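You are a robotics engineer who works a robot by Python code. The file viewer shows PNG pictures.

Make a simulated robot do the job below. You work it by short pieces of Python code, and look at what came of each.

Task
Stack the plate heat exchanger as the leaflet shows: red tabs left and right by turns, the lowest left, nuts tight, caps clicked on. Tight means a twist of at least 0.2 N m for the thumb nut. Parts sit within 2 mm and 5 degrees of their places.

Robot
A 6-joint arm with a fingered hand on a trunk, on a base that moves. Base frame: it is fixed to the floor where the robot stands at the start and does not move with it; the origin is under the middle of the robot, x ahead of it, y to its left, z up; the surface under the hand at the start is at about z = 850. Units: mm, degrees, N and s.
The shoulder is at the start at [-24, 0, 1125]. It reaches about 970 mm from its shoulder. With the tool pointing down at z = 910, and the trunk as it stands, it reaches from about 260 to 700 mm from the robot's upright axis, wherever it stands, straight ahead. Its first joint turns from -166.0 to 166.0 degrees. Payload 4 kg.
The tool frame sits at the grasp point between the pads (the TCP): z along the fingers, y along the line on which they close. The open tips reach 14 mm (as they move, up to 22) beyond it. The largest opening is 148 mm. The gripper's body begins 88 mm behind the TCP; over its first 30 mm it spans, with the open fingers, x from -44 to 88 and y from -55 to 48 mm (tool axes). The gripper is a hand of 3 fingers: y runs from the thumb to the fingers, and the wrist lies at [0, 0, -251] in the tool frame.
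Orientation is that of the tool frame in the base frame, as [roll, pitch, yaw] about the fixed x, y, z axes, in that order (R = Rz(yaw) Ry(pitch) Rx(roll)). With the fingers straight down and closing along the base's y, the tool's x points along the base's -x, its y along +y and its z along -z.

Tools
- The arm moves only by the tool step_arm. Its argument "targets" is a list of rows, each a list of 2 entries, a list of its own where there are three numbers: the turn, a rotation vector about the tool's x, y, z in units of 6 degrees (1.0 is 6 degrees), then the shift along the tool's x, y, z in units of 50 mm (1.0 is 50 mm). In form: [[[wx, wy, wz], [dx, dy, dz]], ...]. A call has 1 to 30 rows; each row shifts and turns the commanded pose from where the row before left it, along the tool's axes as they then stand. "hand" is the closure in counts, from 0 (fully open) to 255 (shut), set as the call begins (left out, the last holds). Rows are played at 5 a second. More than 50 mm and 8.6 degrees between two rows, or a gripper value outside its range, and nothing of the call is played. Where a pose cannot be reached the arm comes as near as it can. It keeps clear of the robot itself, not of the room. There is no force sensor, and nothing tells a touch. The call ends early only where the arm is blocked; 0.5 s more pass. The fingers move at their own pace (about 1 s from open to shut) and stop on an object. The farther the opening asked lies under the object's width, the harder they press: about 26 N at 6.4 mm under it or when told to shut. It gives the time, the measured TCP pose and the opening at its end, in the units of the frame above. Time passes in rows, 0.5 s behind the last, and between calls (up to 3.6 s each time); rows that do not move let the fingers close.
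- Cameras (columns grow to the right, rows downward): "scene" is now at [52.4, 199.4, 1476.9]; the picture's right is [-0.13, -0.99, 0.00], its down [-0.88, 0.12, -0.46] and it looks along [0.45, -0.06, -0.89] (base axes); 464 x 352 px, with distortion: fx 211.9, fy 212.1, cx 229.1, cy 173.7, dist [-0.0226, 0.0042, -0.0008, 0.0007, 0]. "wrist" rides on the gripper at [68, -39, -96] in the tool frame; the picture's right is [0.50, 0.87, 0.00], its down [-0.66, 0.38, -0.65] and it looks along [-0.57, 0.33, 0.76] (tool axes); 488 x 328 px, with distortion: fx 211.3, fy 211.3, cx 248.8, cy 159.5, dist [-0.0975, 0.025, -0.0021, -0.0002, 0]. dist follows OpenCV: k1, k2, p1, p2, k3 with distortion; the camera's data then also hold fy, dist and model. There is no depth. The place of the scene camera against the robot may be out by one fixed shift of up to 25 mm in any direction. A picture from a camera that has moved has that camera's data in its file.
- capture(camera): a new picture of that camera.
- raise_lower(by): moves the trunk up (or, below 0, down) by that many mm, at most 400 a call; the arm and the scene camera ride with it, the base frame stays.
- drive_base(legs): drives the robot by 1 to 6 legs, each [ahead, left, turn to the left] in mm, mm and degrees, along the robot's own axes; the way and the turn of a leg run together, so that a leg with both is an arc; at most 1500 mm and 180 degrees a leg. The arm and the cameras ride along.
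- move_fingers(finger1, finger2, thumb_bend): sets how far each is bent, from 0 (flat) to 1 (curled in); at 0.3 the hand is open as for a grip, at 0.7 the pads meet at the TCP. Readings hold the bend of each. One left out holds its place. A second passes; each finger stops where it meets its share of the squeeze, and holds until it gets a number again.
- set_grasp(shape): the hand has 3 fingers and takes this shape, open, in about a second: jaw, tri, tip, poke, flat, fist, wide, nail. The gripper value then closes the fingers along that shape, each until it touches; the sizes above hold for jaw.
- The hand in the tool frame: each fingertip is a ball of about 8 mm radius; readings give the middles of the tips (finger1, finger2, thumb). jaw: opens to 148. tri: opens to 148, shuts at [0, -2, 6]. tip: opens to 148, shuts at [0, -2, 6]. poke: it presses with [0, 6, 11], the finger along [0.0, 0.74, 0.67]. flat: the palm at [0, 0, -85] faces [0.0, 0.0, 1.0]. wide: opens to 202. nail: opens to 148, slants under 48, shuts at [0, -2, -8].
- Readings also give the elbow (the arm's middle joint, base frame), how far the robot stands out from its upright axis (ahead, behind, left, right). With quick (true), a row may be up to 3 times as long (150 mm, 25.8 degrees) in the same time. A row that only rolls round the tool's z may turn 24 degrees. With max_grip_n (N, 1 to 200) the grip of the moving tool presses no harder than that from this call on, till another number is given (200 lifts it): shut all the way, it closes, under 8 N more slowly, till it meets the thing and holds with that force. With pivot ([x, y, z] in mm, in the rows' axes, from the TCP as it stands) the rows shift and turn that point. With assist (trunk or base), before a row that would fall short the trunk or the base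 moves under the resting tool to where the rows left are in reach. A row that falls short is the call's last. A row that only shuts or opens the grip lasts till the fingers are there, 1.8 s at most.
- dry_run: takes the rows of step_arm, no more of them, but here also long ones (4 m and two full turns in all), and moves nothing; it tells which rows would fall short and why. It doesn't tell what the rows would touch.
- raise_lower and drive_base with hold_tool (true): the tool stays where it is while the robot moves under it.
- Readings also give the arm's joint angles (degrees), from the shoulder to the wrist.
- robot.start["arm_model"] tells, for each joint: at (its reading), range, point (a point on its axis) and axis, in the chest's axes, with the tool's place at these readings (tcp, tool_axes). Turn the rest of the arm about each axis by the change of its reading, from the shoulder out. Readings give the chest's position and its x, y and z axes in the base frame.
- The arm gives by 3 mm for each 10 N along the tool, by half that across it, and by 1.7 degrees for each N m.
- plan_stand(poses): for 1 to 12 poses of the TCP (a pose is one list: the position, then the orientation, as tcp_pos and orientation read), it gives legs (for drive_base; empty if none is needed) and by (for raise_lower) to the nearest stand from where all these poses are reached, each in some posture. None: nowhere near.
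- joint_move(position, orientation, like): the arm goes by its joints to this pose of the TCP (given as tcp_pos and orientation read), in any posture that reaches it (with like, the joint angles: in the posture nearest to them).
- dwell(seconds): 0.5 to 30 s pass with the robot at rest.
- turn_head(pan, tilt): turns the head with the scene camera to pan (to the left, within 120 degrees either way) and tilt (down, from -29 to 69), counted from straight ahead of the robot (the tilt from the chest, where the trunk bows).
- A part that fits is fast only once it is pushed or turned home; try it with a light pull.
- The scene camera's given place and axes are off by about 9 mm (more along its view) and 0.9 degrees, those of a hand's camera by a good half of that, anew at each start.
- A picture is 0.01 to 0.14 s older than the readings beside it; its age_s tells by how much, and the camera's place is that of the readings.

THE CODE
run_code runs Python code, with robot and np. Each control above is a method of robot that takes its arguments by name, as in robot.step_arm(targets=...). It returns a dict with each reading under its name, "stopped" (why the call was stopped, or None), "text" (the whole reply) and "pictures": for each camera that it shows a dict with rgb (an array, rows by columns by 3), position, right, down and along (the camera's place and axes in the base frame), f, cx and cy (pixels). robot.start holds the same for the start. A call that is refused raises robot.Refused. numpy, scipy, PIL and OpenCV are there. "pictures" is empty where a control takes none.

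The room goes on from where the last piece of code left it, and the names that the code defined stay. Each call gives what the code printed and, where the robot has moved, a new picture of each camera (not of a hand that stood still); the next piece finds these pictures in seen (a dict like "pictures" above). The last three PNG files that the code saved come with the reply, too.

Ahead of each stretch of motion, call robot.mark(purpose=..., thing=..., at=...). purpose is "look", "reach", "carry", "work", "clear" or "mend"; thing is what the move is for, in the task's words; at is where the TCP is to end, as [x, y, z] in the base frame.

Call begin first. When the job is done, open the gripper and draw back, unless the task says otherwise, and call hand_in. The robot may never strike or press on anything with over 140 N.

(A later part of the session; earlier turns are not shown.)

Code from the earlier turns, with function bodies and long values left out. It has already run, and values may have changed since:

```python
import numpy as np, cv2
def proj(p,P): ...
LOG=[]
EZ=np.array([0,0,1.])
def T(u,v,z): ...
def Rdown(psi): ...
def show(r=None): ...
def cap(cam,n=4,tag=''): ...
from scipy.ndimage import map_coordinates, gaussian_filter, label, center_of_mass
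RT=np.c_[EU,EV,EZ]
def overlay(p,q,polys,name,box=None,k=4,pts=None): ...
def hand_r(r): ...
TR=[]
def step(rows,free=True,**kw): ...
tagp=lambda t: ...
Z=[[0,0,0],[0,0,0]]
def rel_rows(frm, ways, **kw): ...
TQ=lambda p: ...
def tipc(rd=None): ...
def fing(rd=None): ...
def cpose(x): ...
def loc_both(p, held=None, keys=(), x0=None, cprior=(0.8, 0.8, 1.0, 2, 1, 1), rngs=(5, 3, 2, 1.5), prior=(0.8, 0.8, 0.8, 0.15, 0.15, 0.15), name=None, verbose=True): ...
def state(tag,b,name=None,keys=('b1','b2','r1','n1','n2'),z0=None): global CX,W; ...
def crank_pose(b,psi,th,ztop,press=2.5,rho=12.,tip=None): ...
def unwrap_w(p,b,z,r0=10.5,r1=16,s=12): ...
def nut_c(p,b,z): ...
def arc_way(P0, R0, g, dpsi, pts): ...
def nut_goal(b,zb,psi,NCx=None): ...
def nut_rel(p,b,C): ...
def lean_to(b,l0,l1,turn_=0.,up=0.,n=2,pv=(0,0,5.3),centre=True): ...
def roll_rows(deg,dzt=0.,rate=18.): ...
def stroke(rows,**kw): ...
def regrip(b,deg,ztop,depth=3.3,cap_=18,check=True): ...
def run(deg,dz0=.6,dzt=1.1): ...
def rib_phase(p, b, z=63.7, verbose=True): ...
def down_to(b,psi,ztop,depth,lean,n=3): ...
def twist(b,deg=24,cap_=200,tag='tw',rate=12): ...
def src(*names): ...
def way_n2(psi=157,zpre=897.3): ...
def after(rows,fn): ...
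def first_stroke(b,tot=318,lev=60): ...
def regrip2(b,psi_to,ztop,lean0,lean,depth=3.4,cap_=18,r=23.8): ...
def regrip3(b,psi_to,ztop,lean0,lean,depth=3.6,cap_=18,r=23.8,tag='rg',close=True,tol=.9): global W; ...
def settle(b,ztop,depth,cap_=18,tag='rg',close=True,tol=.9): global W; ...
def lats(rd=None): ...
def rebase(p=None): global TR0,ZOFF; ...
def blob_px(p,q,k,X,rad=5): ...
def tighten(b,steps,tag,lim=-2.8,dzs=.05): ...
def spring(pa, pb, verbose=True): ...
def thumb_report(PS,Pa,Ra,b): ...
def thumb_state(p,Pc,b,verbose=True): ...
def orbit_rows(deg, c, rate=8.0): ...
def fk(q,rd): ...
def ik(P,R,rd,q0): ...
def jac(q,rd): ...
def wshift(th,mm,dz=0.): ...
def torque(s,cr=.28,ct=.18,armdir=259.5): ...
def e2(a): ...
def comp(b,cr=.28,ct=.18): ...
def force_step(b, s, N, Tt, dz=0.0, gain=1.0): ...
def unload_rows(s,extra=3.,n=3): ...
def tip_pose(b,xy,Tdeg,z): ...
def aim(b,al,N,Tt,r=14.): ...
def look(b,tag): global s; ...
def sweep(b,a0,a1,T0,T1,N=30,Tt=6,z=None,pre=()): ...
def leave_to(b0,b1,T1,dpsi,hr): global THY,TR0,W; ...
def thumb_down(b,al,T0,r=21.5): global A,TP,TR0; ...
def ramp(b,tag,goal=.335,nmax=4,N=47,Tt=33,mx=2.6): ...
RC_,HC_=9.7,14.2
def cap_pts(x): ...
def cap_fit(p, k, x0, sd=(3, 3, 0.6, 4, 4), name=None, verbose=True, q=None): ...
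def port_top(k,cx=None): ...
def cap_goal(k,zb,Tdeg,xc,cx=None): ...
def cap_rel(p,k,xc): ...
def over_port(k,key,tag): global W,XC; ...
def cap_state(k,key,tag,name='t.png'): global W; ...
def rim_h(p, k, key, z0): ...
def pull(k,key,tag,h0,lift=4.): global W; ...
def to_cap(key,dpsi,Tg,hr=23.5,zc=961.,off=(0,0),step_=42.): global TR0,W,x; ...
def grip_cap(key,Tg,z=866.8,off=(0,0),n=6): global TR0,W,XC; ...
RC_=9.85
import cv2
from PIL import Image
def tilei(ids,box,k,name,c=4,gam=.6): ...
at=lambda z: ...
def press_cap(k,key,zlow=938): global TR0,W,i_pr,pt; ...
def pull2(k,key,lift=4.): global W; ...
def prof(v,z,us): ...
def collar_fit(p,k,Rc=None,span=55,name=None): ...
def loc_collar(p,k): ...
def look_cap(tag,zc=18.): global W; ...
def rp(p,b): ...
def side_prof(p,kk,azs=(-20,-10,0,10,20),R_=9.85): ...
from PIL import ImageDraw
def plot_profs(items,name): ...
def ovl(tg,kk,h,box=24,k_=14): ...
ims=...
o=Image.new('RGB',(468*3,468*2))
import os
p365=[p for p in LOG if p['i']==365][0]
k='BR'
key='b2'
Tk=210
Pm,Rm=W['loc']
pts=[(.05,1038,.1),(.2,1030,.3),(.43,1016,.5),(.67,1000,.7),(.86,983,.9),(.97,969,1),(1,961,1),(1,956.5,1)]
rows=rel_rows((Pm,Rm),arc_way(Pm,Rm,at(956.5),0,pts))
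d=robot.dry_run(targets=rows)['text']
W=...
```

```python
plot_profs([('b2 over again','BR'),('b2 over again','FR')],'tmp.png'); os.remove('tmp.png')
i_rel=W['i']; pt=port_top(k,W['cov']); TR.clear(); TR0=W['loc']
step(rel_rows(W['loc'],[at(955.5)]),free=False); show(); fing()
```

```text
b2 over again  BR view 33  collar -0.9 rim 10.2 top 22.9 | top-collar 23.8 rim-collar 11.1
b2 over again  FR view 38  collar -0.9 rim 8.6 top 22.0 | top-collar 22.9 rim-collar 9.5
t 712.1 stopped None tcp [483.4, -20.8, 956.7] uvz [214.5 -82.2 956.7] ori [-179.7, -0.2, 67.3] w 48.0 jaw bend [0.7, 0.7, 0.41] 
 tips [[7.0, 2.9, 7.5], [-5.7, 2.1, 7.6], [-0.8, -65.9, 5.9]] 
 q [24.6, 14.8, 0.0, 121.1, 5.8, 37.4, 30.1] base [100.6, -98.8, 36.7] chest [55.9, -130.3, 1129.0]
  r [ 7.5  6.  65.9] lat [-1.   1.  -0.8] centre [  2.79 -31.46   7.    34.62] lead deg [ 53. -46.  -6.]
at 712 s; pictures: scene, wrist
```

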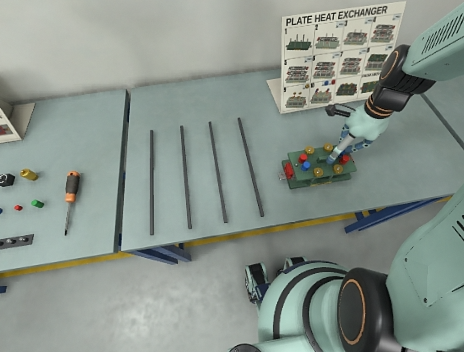

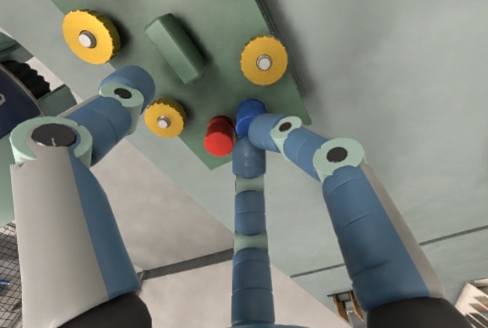

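```python
step([Z,Z,Z],free=False,hand=255,max_grip_n=200); show(); fing()
```

```text
t 715.3 stopped None tcp [483.6, -20.7, 957.1] uvz [214.5 -82.  957.1] ori [-179.7, -0.2, 67.3] w 0.0 jaw bend [0.7, 0.7, 0.7] 
 tips [[5.3, 3.2, 7.1], [-4.7, 1.8, 7.1], [-0.8, -6.7, 5.3]] 
 q [24.6, 14.8, 0.0, 121.1, 5.7, 37.5, 30.2] base [100.6, -98.8, 36.7] chest [55.8, -130.3, 1129.0]
  r [6.2 5.  6.7] lat [ 0.1  0.8 -0.8] centre [ 0.77 -0.84  6.5   6.07] lead deg [ 12.   4. -15.]
at 715 s; pictures: scene, wrist
```

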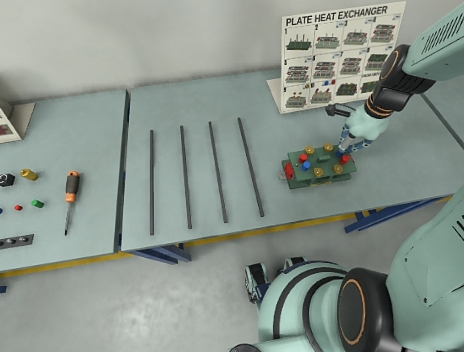

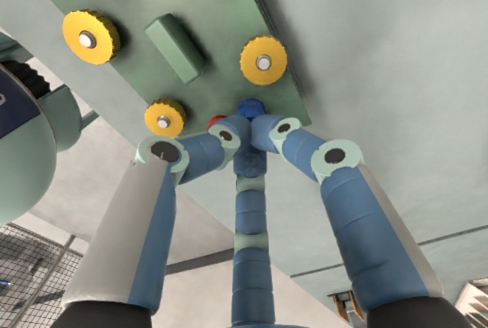

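```python
W=cap('wrist',4,'b2 shut over'); loc_both(W,held=(np.array([0,0,18.]),RC_+.5,HC_),keys=[],cprior=(.3,.3,.3,.3,.3,.2),verbose=False)
y=loc_collar(W,k); off_=RT.T@(W['loc'][0]+W['loc'][1]@np.r_[tipc()[:2],0]-port_top(k,W['cov'])); print(y.round(2),'tips from port axis',off_.round(2))
if np.hypot(*off_[:2])<2.5:
    pt=port_top(k,W['cov'])-W['loc'][1]@np.r_[tipc()[:2],0]*.5; TR.clear(); TR0=W['loc']
    robot.mark(purpose='work',thing='blue cap',at=[float(v) for v in at(935)[0]])
    step(rel_rows(W['loc'],[at(z) for z in (954.5,951,947,942,938,935)]),free=False); show(); fing()
    W=cap('wrist',4,'b2 pressed 3'); i_pr=W['i']
    step(rel_rows(at(935),[at(945),at(952),at(956)]),free=False); show()
    step([Z,Z],free=False,hand=hand_r(22.5)); show(); fing()
    h=look_cap('b2 after 3'); tilei([i_rel,i_pr,W['i']],(226,88,278,168),7.5,'o.png',c=3)
    plot_profs([('b2 after 3','BR')],'tmp.png'); os.remove('tmp.png')
```

```text
[-0.52 -0.04] tips from port axis [-0.83  0.12 22.35]
t 716.7 stopped None tcp [485.3, -20.7, 949.0] uvz [215.6 -80.7 949. ] ori [179.6, -0.6, 67.3] w 0.0 jaw bend [0.71, 0.71, 0.7] 
 tips [[4.9, 1.9, 6.4], [-4.9, 0.3, 6.5], [0.5, -7.4, 5.0]] 
 q [24.6, 15.7, 0.0, 121.2, 5.8, 35.8, 30.1] base [100.5, -98.8, 36.7] chest [55.1, -129.9, 1129.7]
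  r [5.2 4.4 7.4] lat [-0.8  2.2  0.5] centre [ 0.46 -1.69  5.97  5.71] lead deg [ 9. 10.  0.]
t 717.7 stopped None tcp [484.4, -20.1, 956.7] uvz [214.5 -81.  956.7] ori [-179.8, -0.3, 67.3] w 0.0 jaw bend [0.71, 0.71, 0.71] 
 tips [[5.6, 2.7, 6.3], [-4.6, 1.4, 5.9], [0.5, -7.4, 5.0]] 
 q [24.7, 14.7, 0.0, 120.9, 5.7, 37.5, 30.1] base [100.5, -98.8, 36.7] chest [56.5, -131.4, 1128.7]
t 718.8 stopped None tcp [484.4, -20.1, 956.7] uvz [214.5 -81.  956.7] ori [-179.8, -0.3, 67.3] w 28.3 jaw bend [0.63, 0.62, 0.63] 
 tips [[19.1, 10.8, 6.0], [-18.4, 10.3, 5.9], [0.2, -21.9, 6.5]] 
 q [24.7, 14.8, 0.0, 120.9, 5.7, 37.5, 30.2] base [100.6, -98.8, 36.7] chest [56.6, -131.3, 1128.8]
  r [21.9 21.1 21.9] lat [-0.2  0.3  0.2] centre [ 0.49 -0.26  6.13 21.64] lead deg [ 1.  1. -1.]
b2 after 3 [-0.27  0.21] hand [ 1.13  1.04 23.53] 957.1 cap top 22.48
b2 after 3     BR view 32  collar -0.8 rim 9.0 top 21.7 | top-collar 22.5 rim-collar 9.8
at 719 s; pictures: scene, wrist, o.png
```

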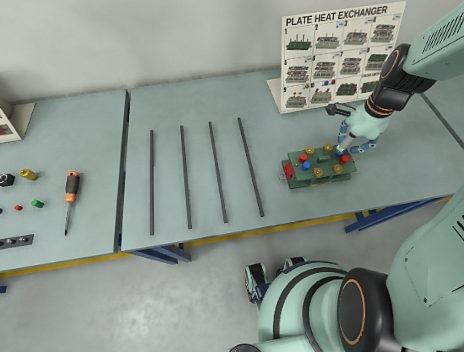

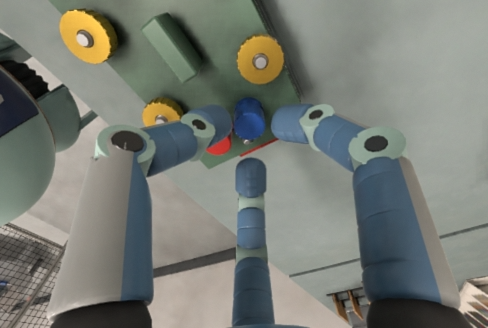

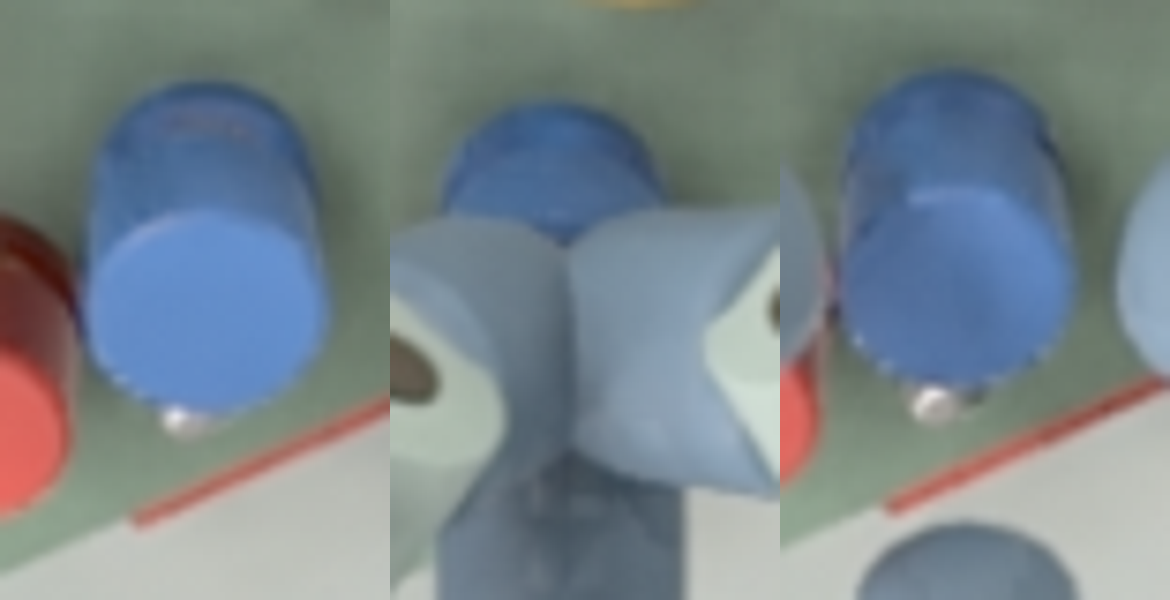

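```python
pt=port_top(k,W['cov']); TR.clear(); TR0=W['loc']
robot.mark(purpose='work',thing='blue cap',at=[float(v) for v in at(935)[0]])
step(rel_rows(W['loc'],[at(z) for z in (948,940,935)]),free=False); show(); fing()
h0=look_cap('b2 home 3',zc=-1.); i0=W['i']; plot_profs([('b2 home 3','BR')],'tmp.png'); os.remove('tmp.png')
off_=RT.T@(W['loc'][0]-port_top(k,W['cov']))
if np.hypot(*off_[:2])<1.6 and W['loc'][0][2]<936.5:
    print(pull2(k,key,lift=3.)); plot_profs([('b2 pinch','BR'),('b2 pulled','BR')],'tmp.png'); os.remove('tmp.png')
```

```text
t 719.8 stopped None tcp [483.5, -19.4, 937.1] uvz [213.4 -81.3 937.1] ori [179.7, 0.0, 66.7] w 28.3 jaw bend [0.63, 0.62, 0.63] 
 tips [[19.1, 10.8, 6.0], [-18.4, 10.3, 5.9], [0.2, -21.9, 6.5]] 
 q [24.1, 17.0, 0.0, 122.0, 5.2, 33.9, 31.4] base [100.5, -98.8, 36.7] chest [56.6, -131.3, 1128.8]
  r [21.9 21.1 21.9] lat [-0.2  0.3  0.2] centre [ 0.49 -0.26  6.13 21.64] lead deg [ 1.  1. -1.]
b2 home 3 [-0.52  0.29] hand [-0.25 -0.34  2.85] 936.6 cap top 22.51
b2 home 3      BR view 38  collar -0.5 rim 9.2 top 22.0 | top-collar 22.5 rim-collar 9.7
at 720 s; pictures: scene, wrist
```

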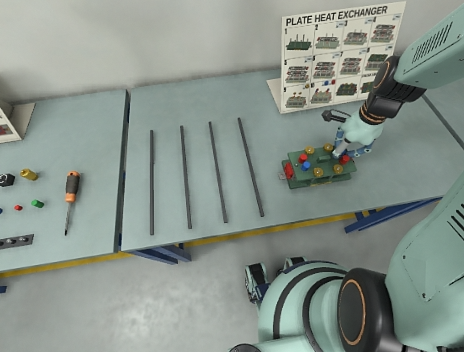

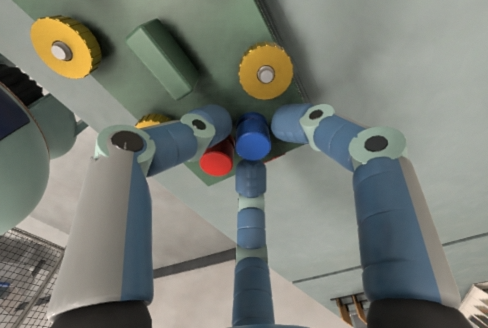

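```python
print(pull2(k,key,lift=2.5)); plot_profs([('b2 pinch','BR'),('b2 pulled','BR')],'tmp.png'); os.remove('tmp.png')
```

```text
r [15.8 17.6 16.8] lat [0.2 0.3 0.7] centre [-1.02 -0.12  5.6  16.77] lead deg [-1. -1.  6.]
b2 pinch cap top over cover 21.68 off axis [-0.03  0.16] in tool [-0.39  0.49  0.34 -1.92 -1.51] | actual-cmd [-0.53  0.26  0.82] read z 936.9
  r [16.6 17.6 16.8] lat [-0.3  0.3  0.7] centre [-0.59  0.15  5.37 17.  ] lead deg [-3.  1.  4.]
b2 pulled cap top over cover 21.76 off axis [-0.08  0.14] in tool [-0.18  0.69  1.59 -1.01 -1.1 ] | actual-cmd [-0.66 -0.09 -0.35] read z 937.5
(np.float64(21.679993740546237), np.float64(21.760715637489874))
b2 pinch       BR view 38  collar -2.0 rim 8.5 top 20.9 | top-collar 22.9 rim-collar 10.5
b2 pulled      BR view 38  collar -1.9 rim 7.7 top 20.9 | top-collar 22.8 rim-collar 9.6
at 722 s; pictures: scene, wrist, t.png, o.png
```

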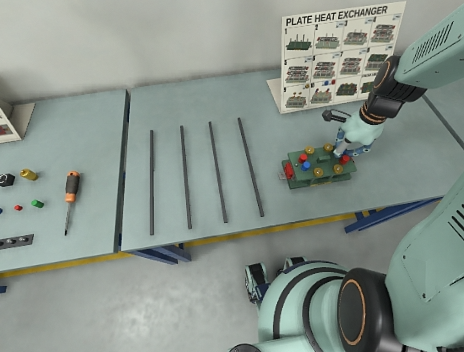

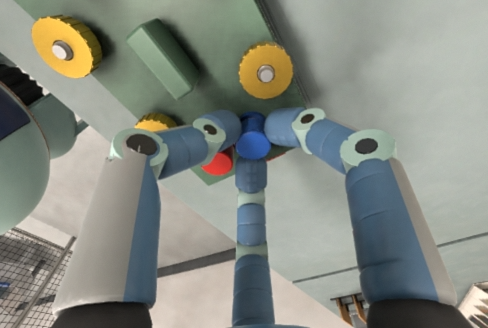

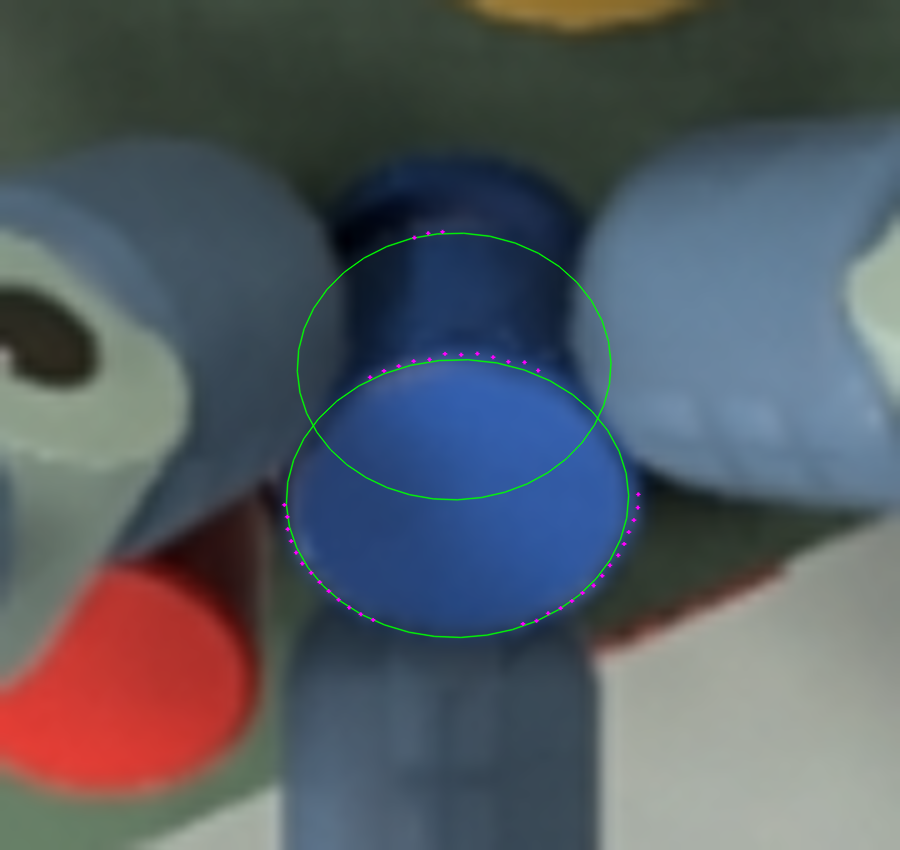

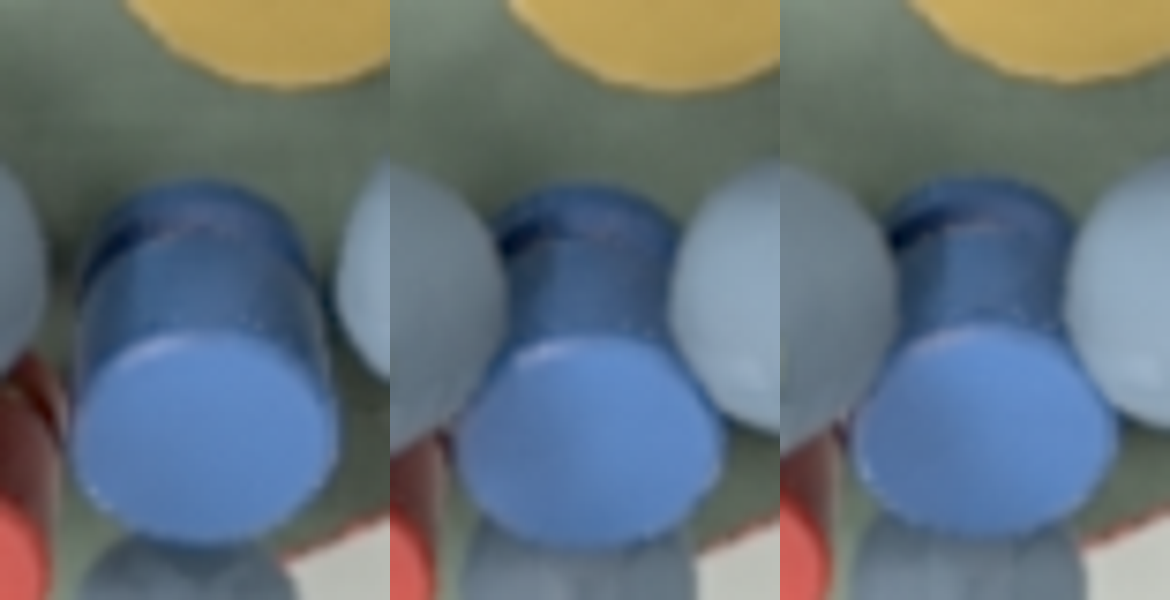

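```python
TR.clear(); TR0=W['loc']; P0,R0=W['loc']
goal=T(100,-65,1030)
r1_=rel_rows((P0,R0),[(P0+[0,0,z],R0) for z in (0.5,8,22,38)])
P1=P0+[0,0,38]
r2_=rel_rows((P1,R0),[(P1+np.r_[(goal-P1)[:2]*a,(goal-P1)[2]*b],R0) for a,b in ((.08,.3),(.3,.55),(.6,.78),(.87,.93),(1,1))])
d=robot.dry_run(targets=r1_+r2_)['text']; print(d[:80])
if d.startswith('every'):
    robot.mark(purpose='clear',thing='plate heat exchanger',at=[float(v) for v in goal])
    step([Z]+r1_,free=False,hand=hand_r(23),max_grip_n=200)
    step(r2_,hand=0); show()
    W=cap('wrist',8,'final 2'); S=cap('scene',6,'final scene 2')
    loc_both(W,held=None,keys=[],cprior=(.3,.3,.3,.3,.3,.2))
    plot_profs([('final 2',kk) for kk in ('FL','BL','FR','BR')],'t.png')
    for kk in ('FL','FR','BL','BR'): print(kk,rp(W,kk))
    Image.fromarray(W['rgb']).crop((150,10,370,210)).resize((220*6,200*6),Image.BICUBIC).save('o.png')
```

```text
every row is in reach
fingertips at the last pose, as now bent (base frame): [[4
t 725.2 stopped None tcp [428.9, 82.0, 1031.8] uvz [  99.6  -63.9 1031.8] ori [179.6, 0.1, 66.8] w 147.5 jaw bend [0.3, 0.3, 0.3] 
 tips [[71.1, 41.2, 5.9], [-70.9, 40.9, 5.7], [-0.4, -82.8, 5.7]] 
 q [7.6, 4.3, 0.0, 119.9, 0.8, 48.1, 51.7] base [100.6, -98.8, 36.7] chest [56.6, -131.2, 1128.8]
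final 2 d [-0.14 -1.24 -0.97 -0.11 -0.06 -0.1 ] cover [ 0.18 -0.4  49.59 -0.12  0.26  0.16] sd [0.26 0.26 0.27 0.27 0.23 0.15] top at bolts {'BR': 49.4, 'FL': 49.8, 'FR': 49.5, 'BL': 49.6} 78 32 []
final 2        FL view 28  collar 0.4 rim 6.1 top 22.6 | top-collar 22.2 rim-collar 5.7
final 2        BL view 23  collar -0.1 rim 6.1 top 24.5 | top-collar 24.6 rim-collar 6.2
final 2        FR view 46  collar -0.1 rim 9.0 top 21.4 | top-collar 21.5 rim-collar 9.1
final 2        BR view 45  collar -0.6 rim 9.7 top 21.2 | top-collar 21.8 rim-collar 10.3
FL  4.7(0.9)
FR 17.9(0.8)
BL  6.4(0.7)
BR  5.8(0.8)
at 725 s; pictures: scene, wrist, t.png, o.png
```

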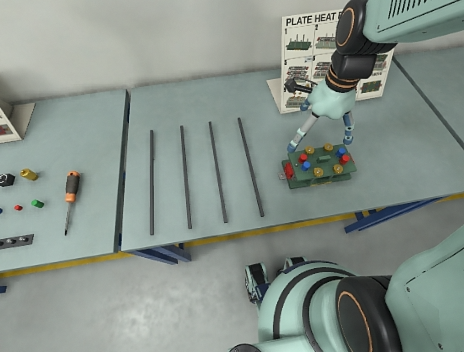

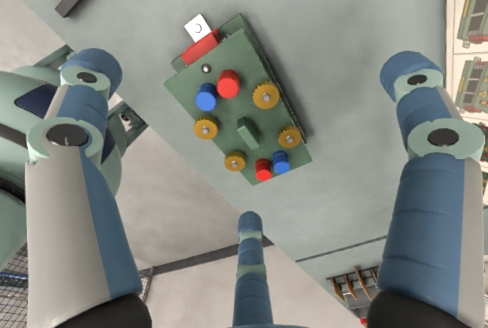

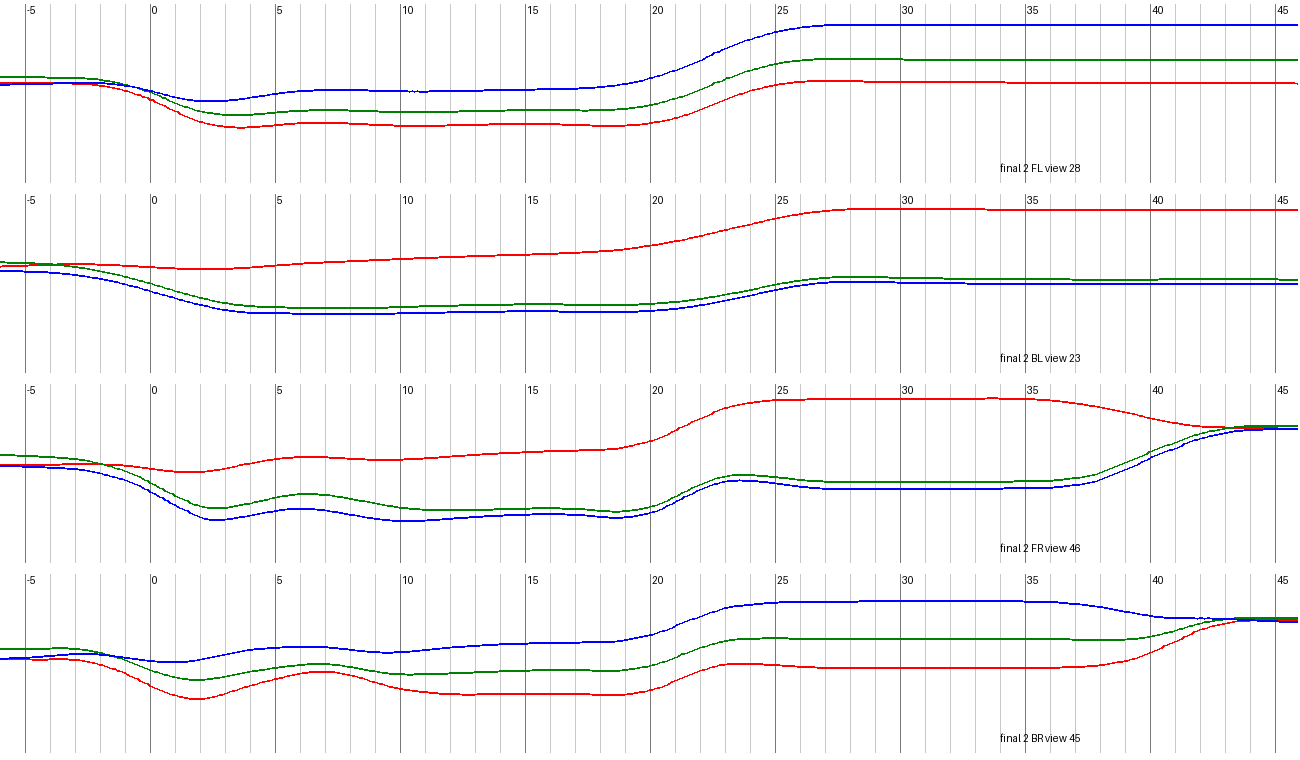

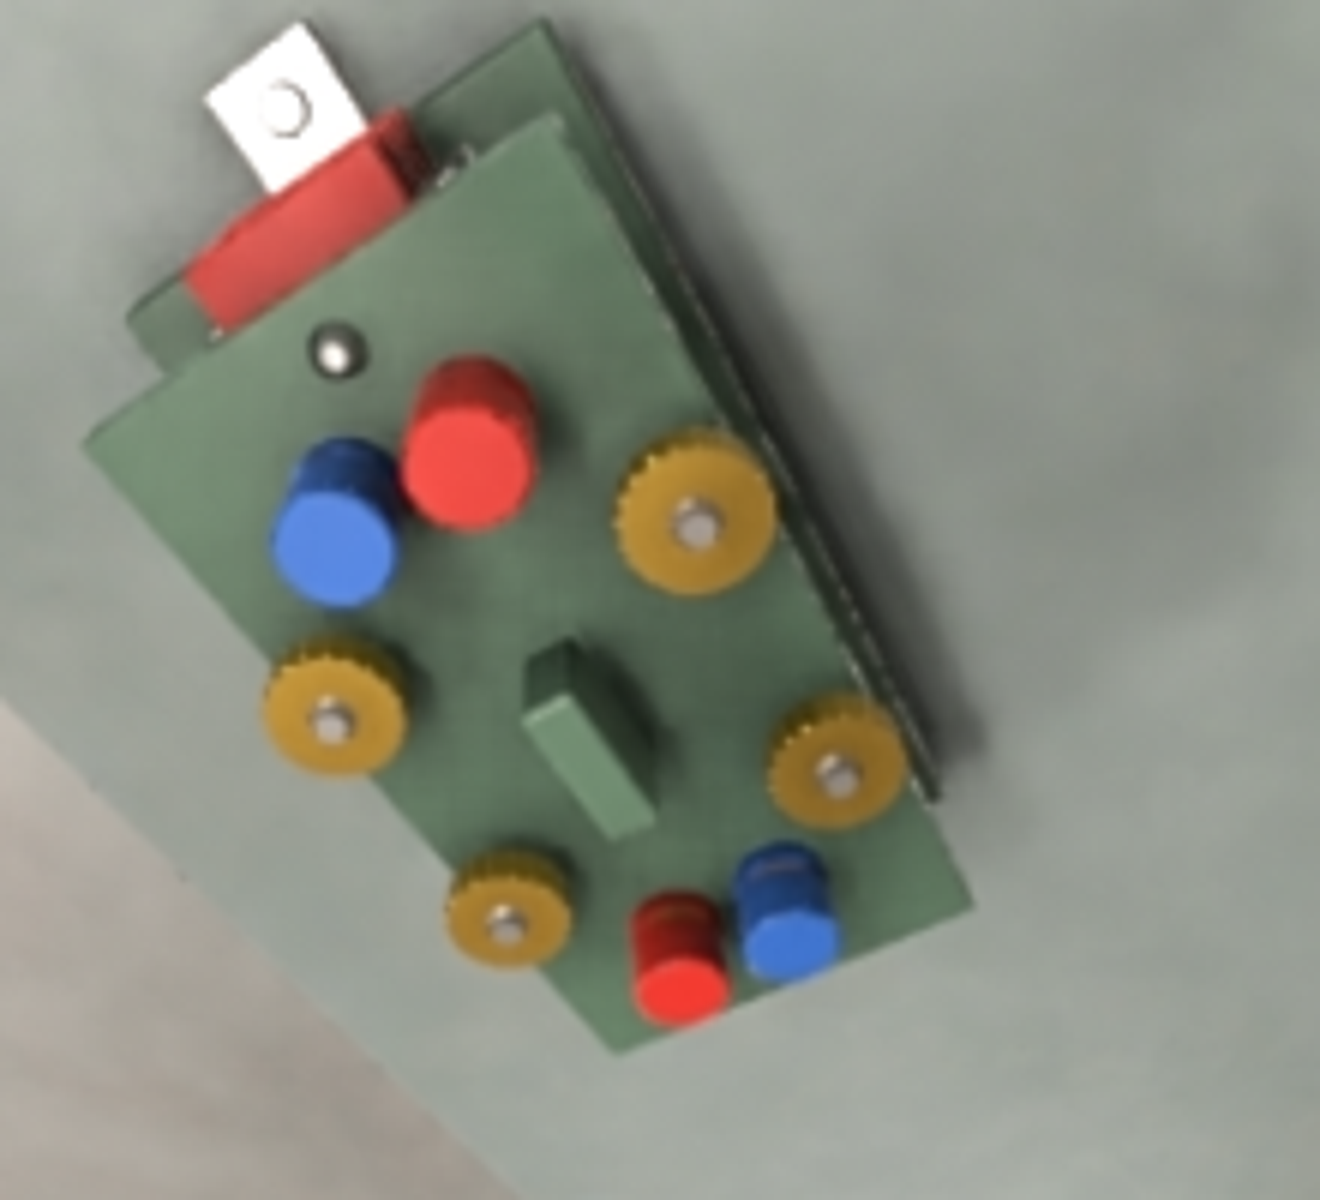

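```python
def side_prof2(p,kk):
    P,R=p['loc']; q=TQ(p); Cw=port_top(kk,p['cov'])-[0,0,20]; v=P+R@q['position']-Cw; a0=np.arctan2(v[1],v[0]); s=np.arange(-9,9.01,.1); res=[]
    ang=np.arctan2(np.hypot(*v[:2]),v[2]-22); w=2.6*np.linalg.norm(v)/211/np.sin(ang)
    f=p['rgbf'].astype(np.float32); col=(f[...,0]-f[...,1]) if kk in('FR','BL') else (f[...,2]-f[...,1])
    for z0,rad,da,im in ((0,10.4,0,f[...,1]),(22.3,9.85,0,f[...,1]+(f[...,2] if kk in('FL','BR') else f[...,0])),(22.3,9.85,180,col)):
        zs=z0+s/9*w; pr=[]
        for a in range(-24,25,4):
            e=np.array([np.cos(a0+np.radians(a+da)),np.sin(a0+np.radians(a+da)),0]); uv=proj(q,(Cw+e*rad+zs[:,None]*EZ-P)@R).astype(np.float32)
            pr.append(cv2.remap(im,uv[None,:,0],uv[None,:,1],cv2.INTER_CUBIC)[0])
        g=np.gradient(np.mean(pr,0)); g=g*np.sign(g[np.abs(g).argmax()]); g=np.clip(g-.3*g.max(),0,None); res.append(zs@g/g.sum())
    print('%-14s %s view %.0f collar %.1f near %.1f far %.1f | mid-collar %.1f'%(p['tag'],kk,np.degrees(ang),*res,(res[1]+res[2])/2-res[0]))
for tg,kk in (('r2 released 2','BL'),('r2 after 2','BL'),('final','BL'),('final 2','BL'),('final','FL'),('final 2','FL'),('final','FR'),('final 2','FR'),('final','BR'),('final 2','BR')): side_prof2(tagp(tg),kk)
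```

```text
r2 released 2  BL view 32 collar 0.7 near 23.2 far 23.8 | mid-collar 22.8
r2 after 2     BL view 33 collar 0.5 near 21.7 far 22.5 | mid-collar 21.6
final          BL view 35 collar 0.8 near 21.5 far 22.6 | mid-collar 21.3
final 2        BL view 23 collar 1.6 near 23.6 far 23.2 | mid-collar 21.8
final          FL view 37 collar 0.6 near 21.8 far 23.9 | mid-collar 22.2
final 2        FL view 28 collar 1.6 near 22.9 far 23.4 | mid-collar 21.5
final          FR view 52 collar 0.5 near 21.3 far 22.1 | mid-collar 21.2
final 2        FR view 46 collar 0.4 near 21.6 far 22.2 | mid-collar 21.5
final          BR view 52 collar 0.3 near 22.9 far 23.3 | mid-collar 22.8
final 2        BR view 45 collar -0.0 near 21.5 far 22.0 | mid-collar 21.8
at 725 s; pictures: none, as the robot has not moved
```

Request:
hand_in()

```text
Handed in.
```

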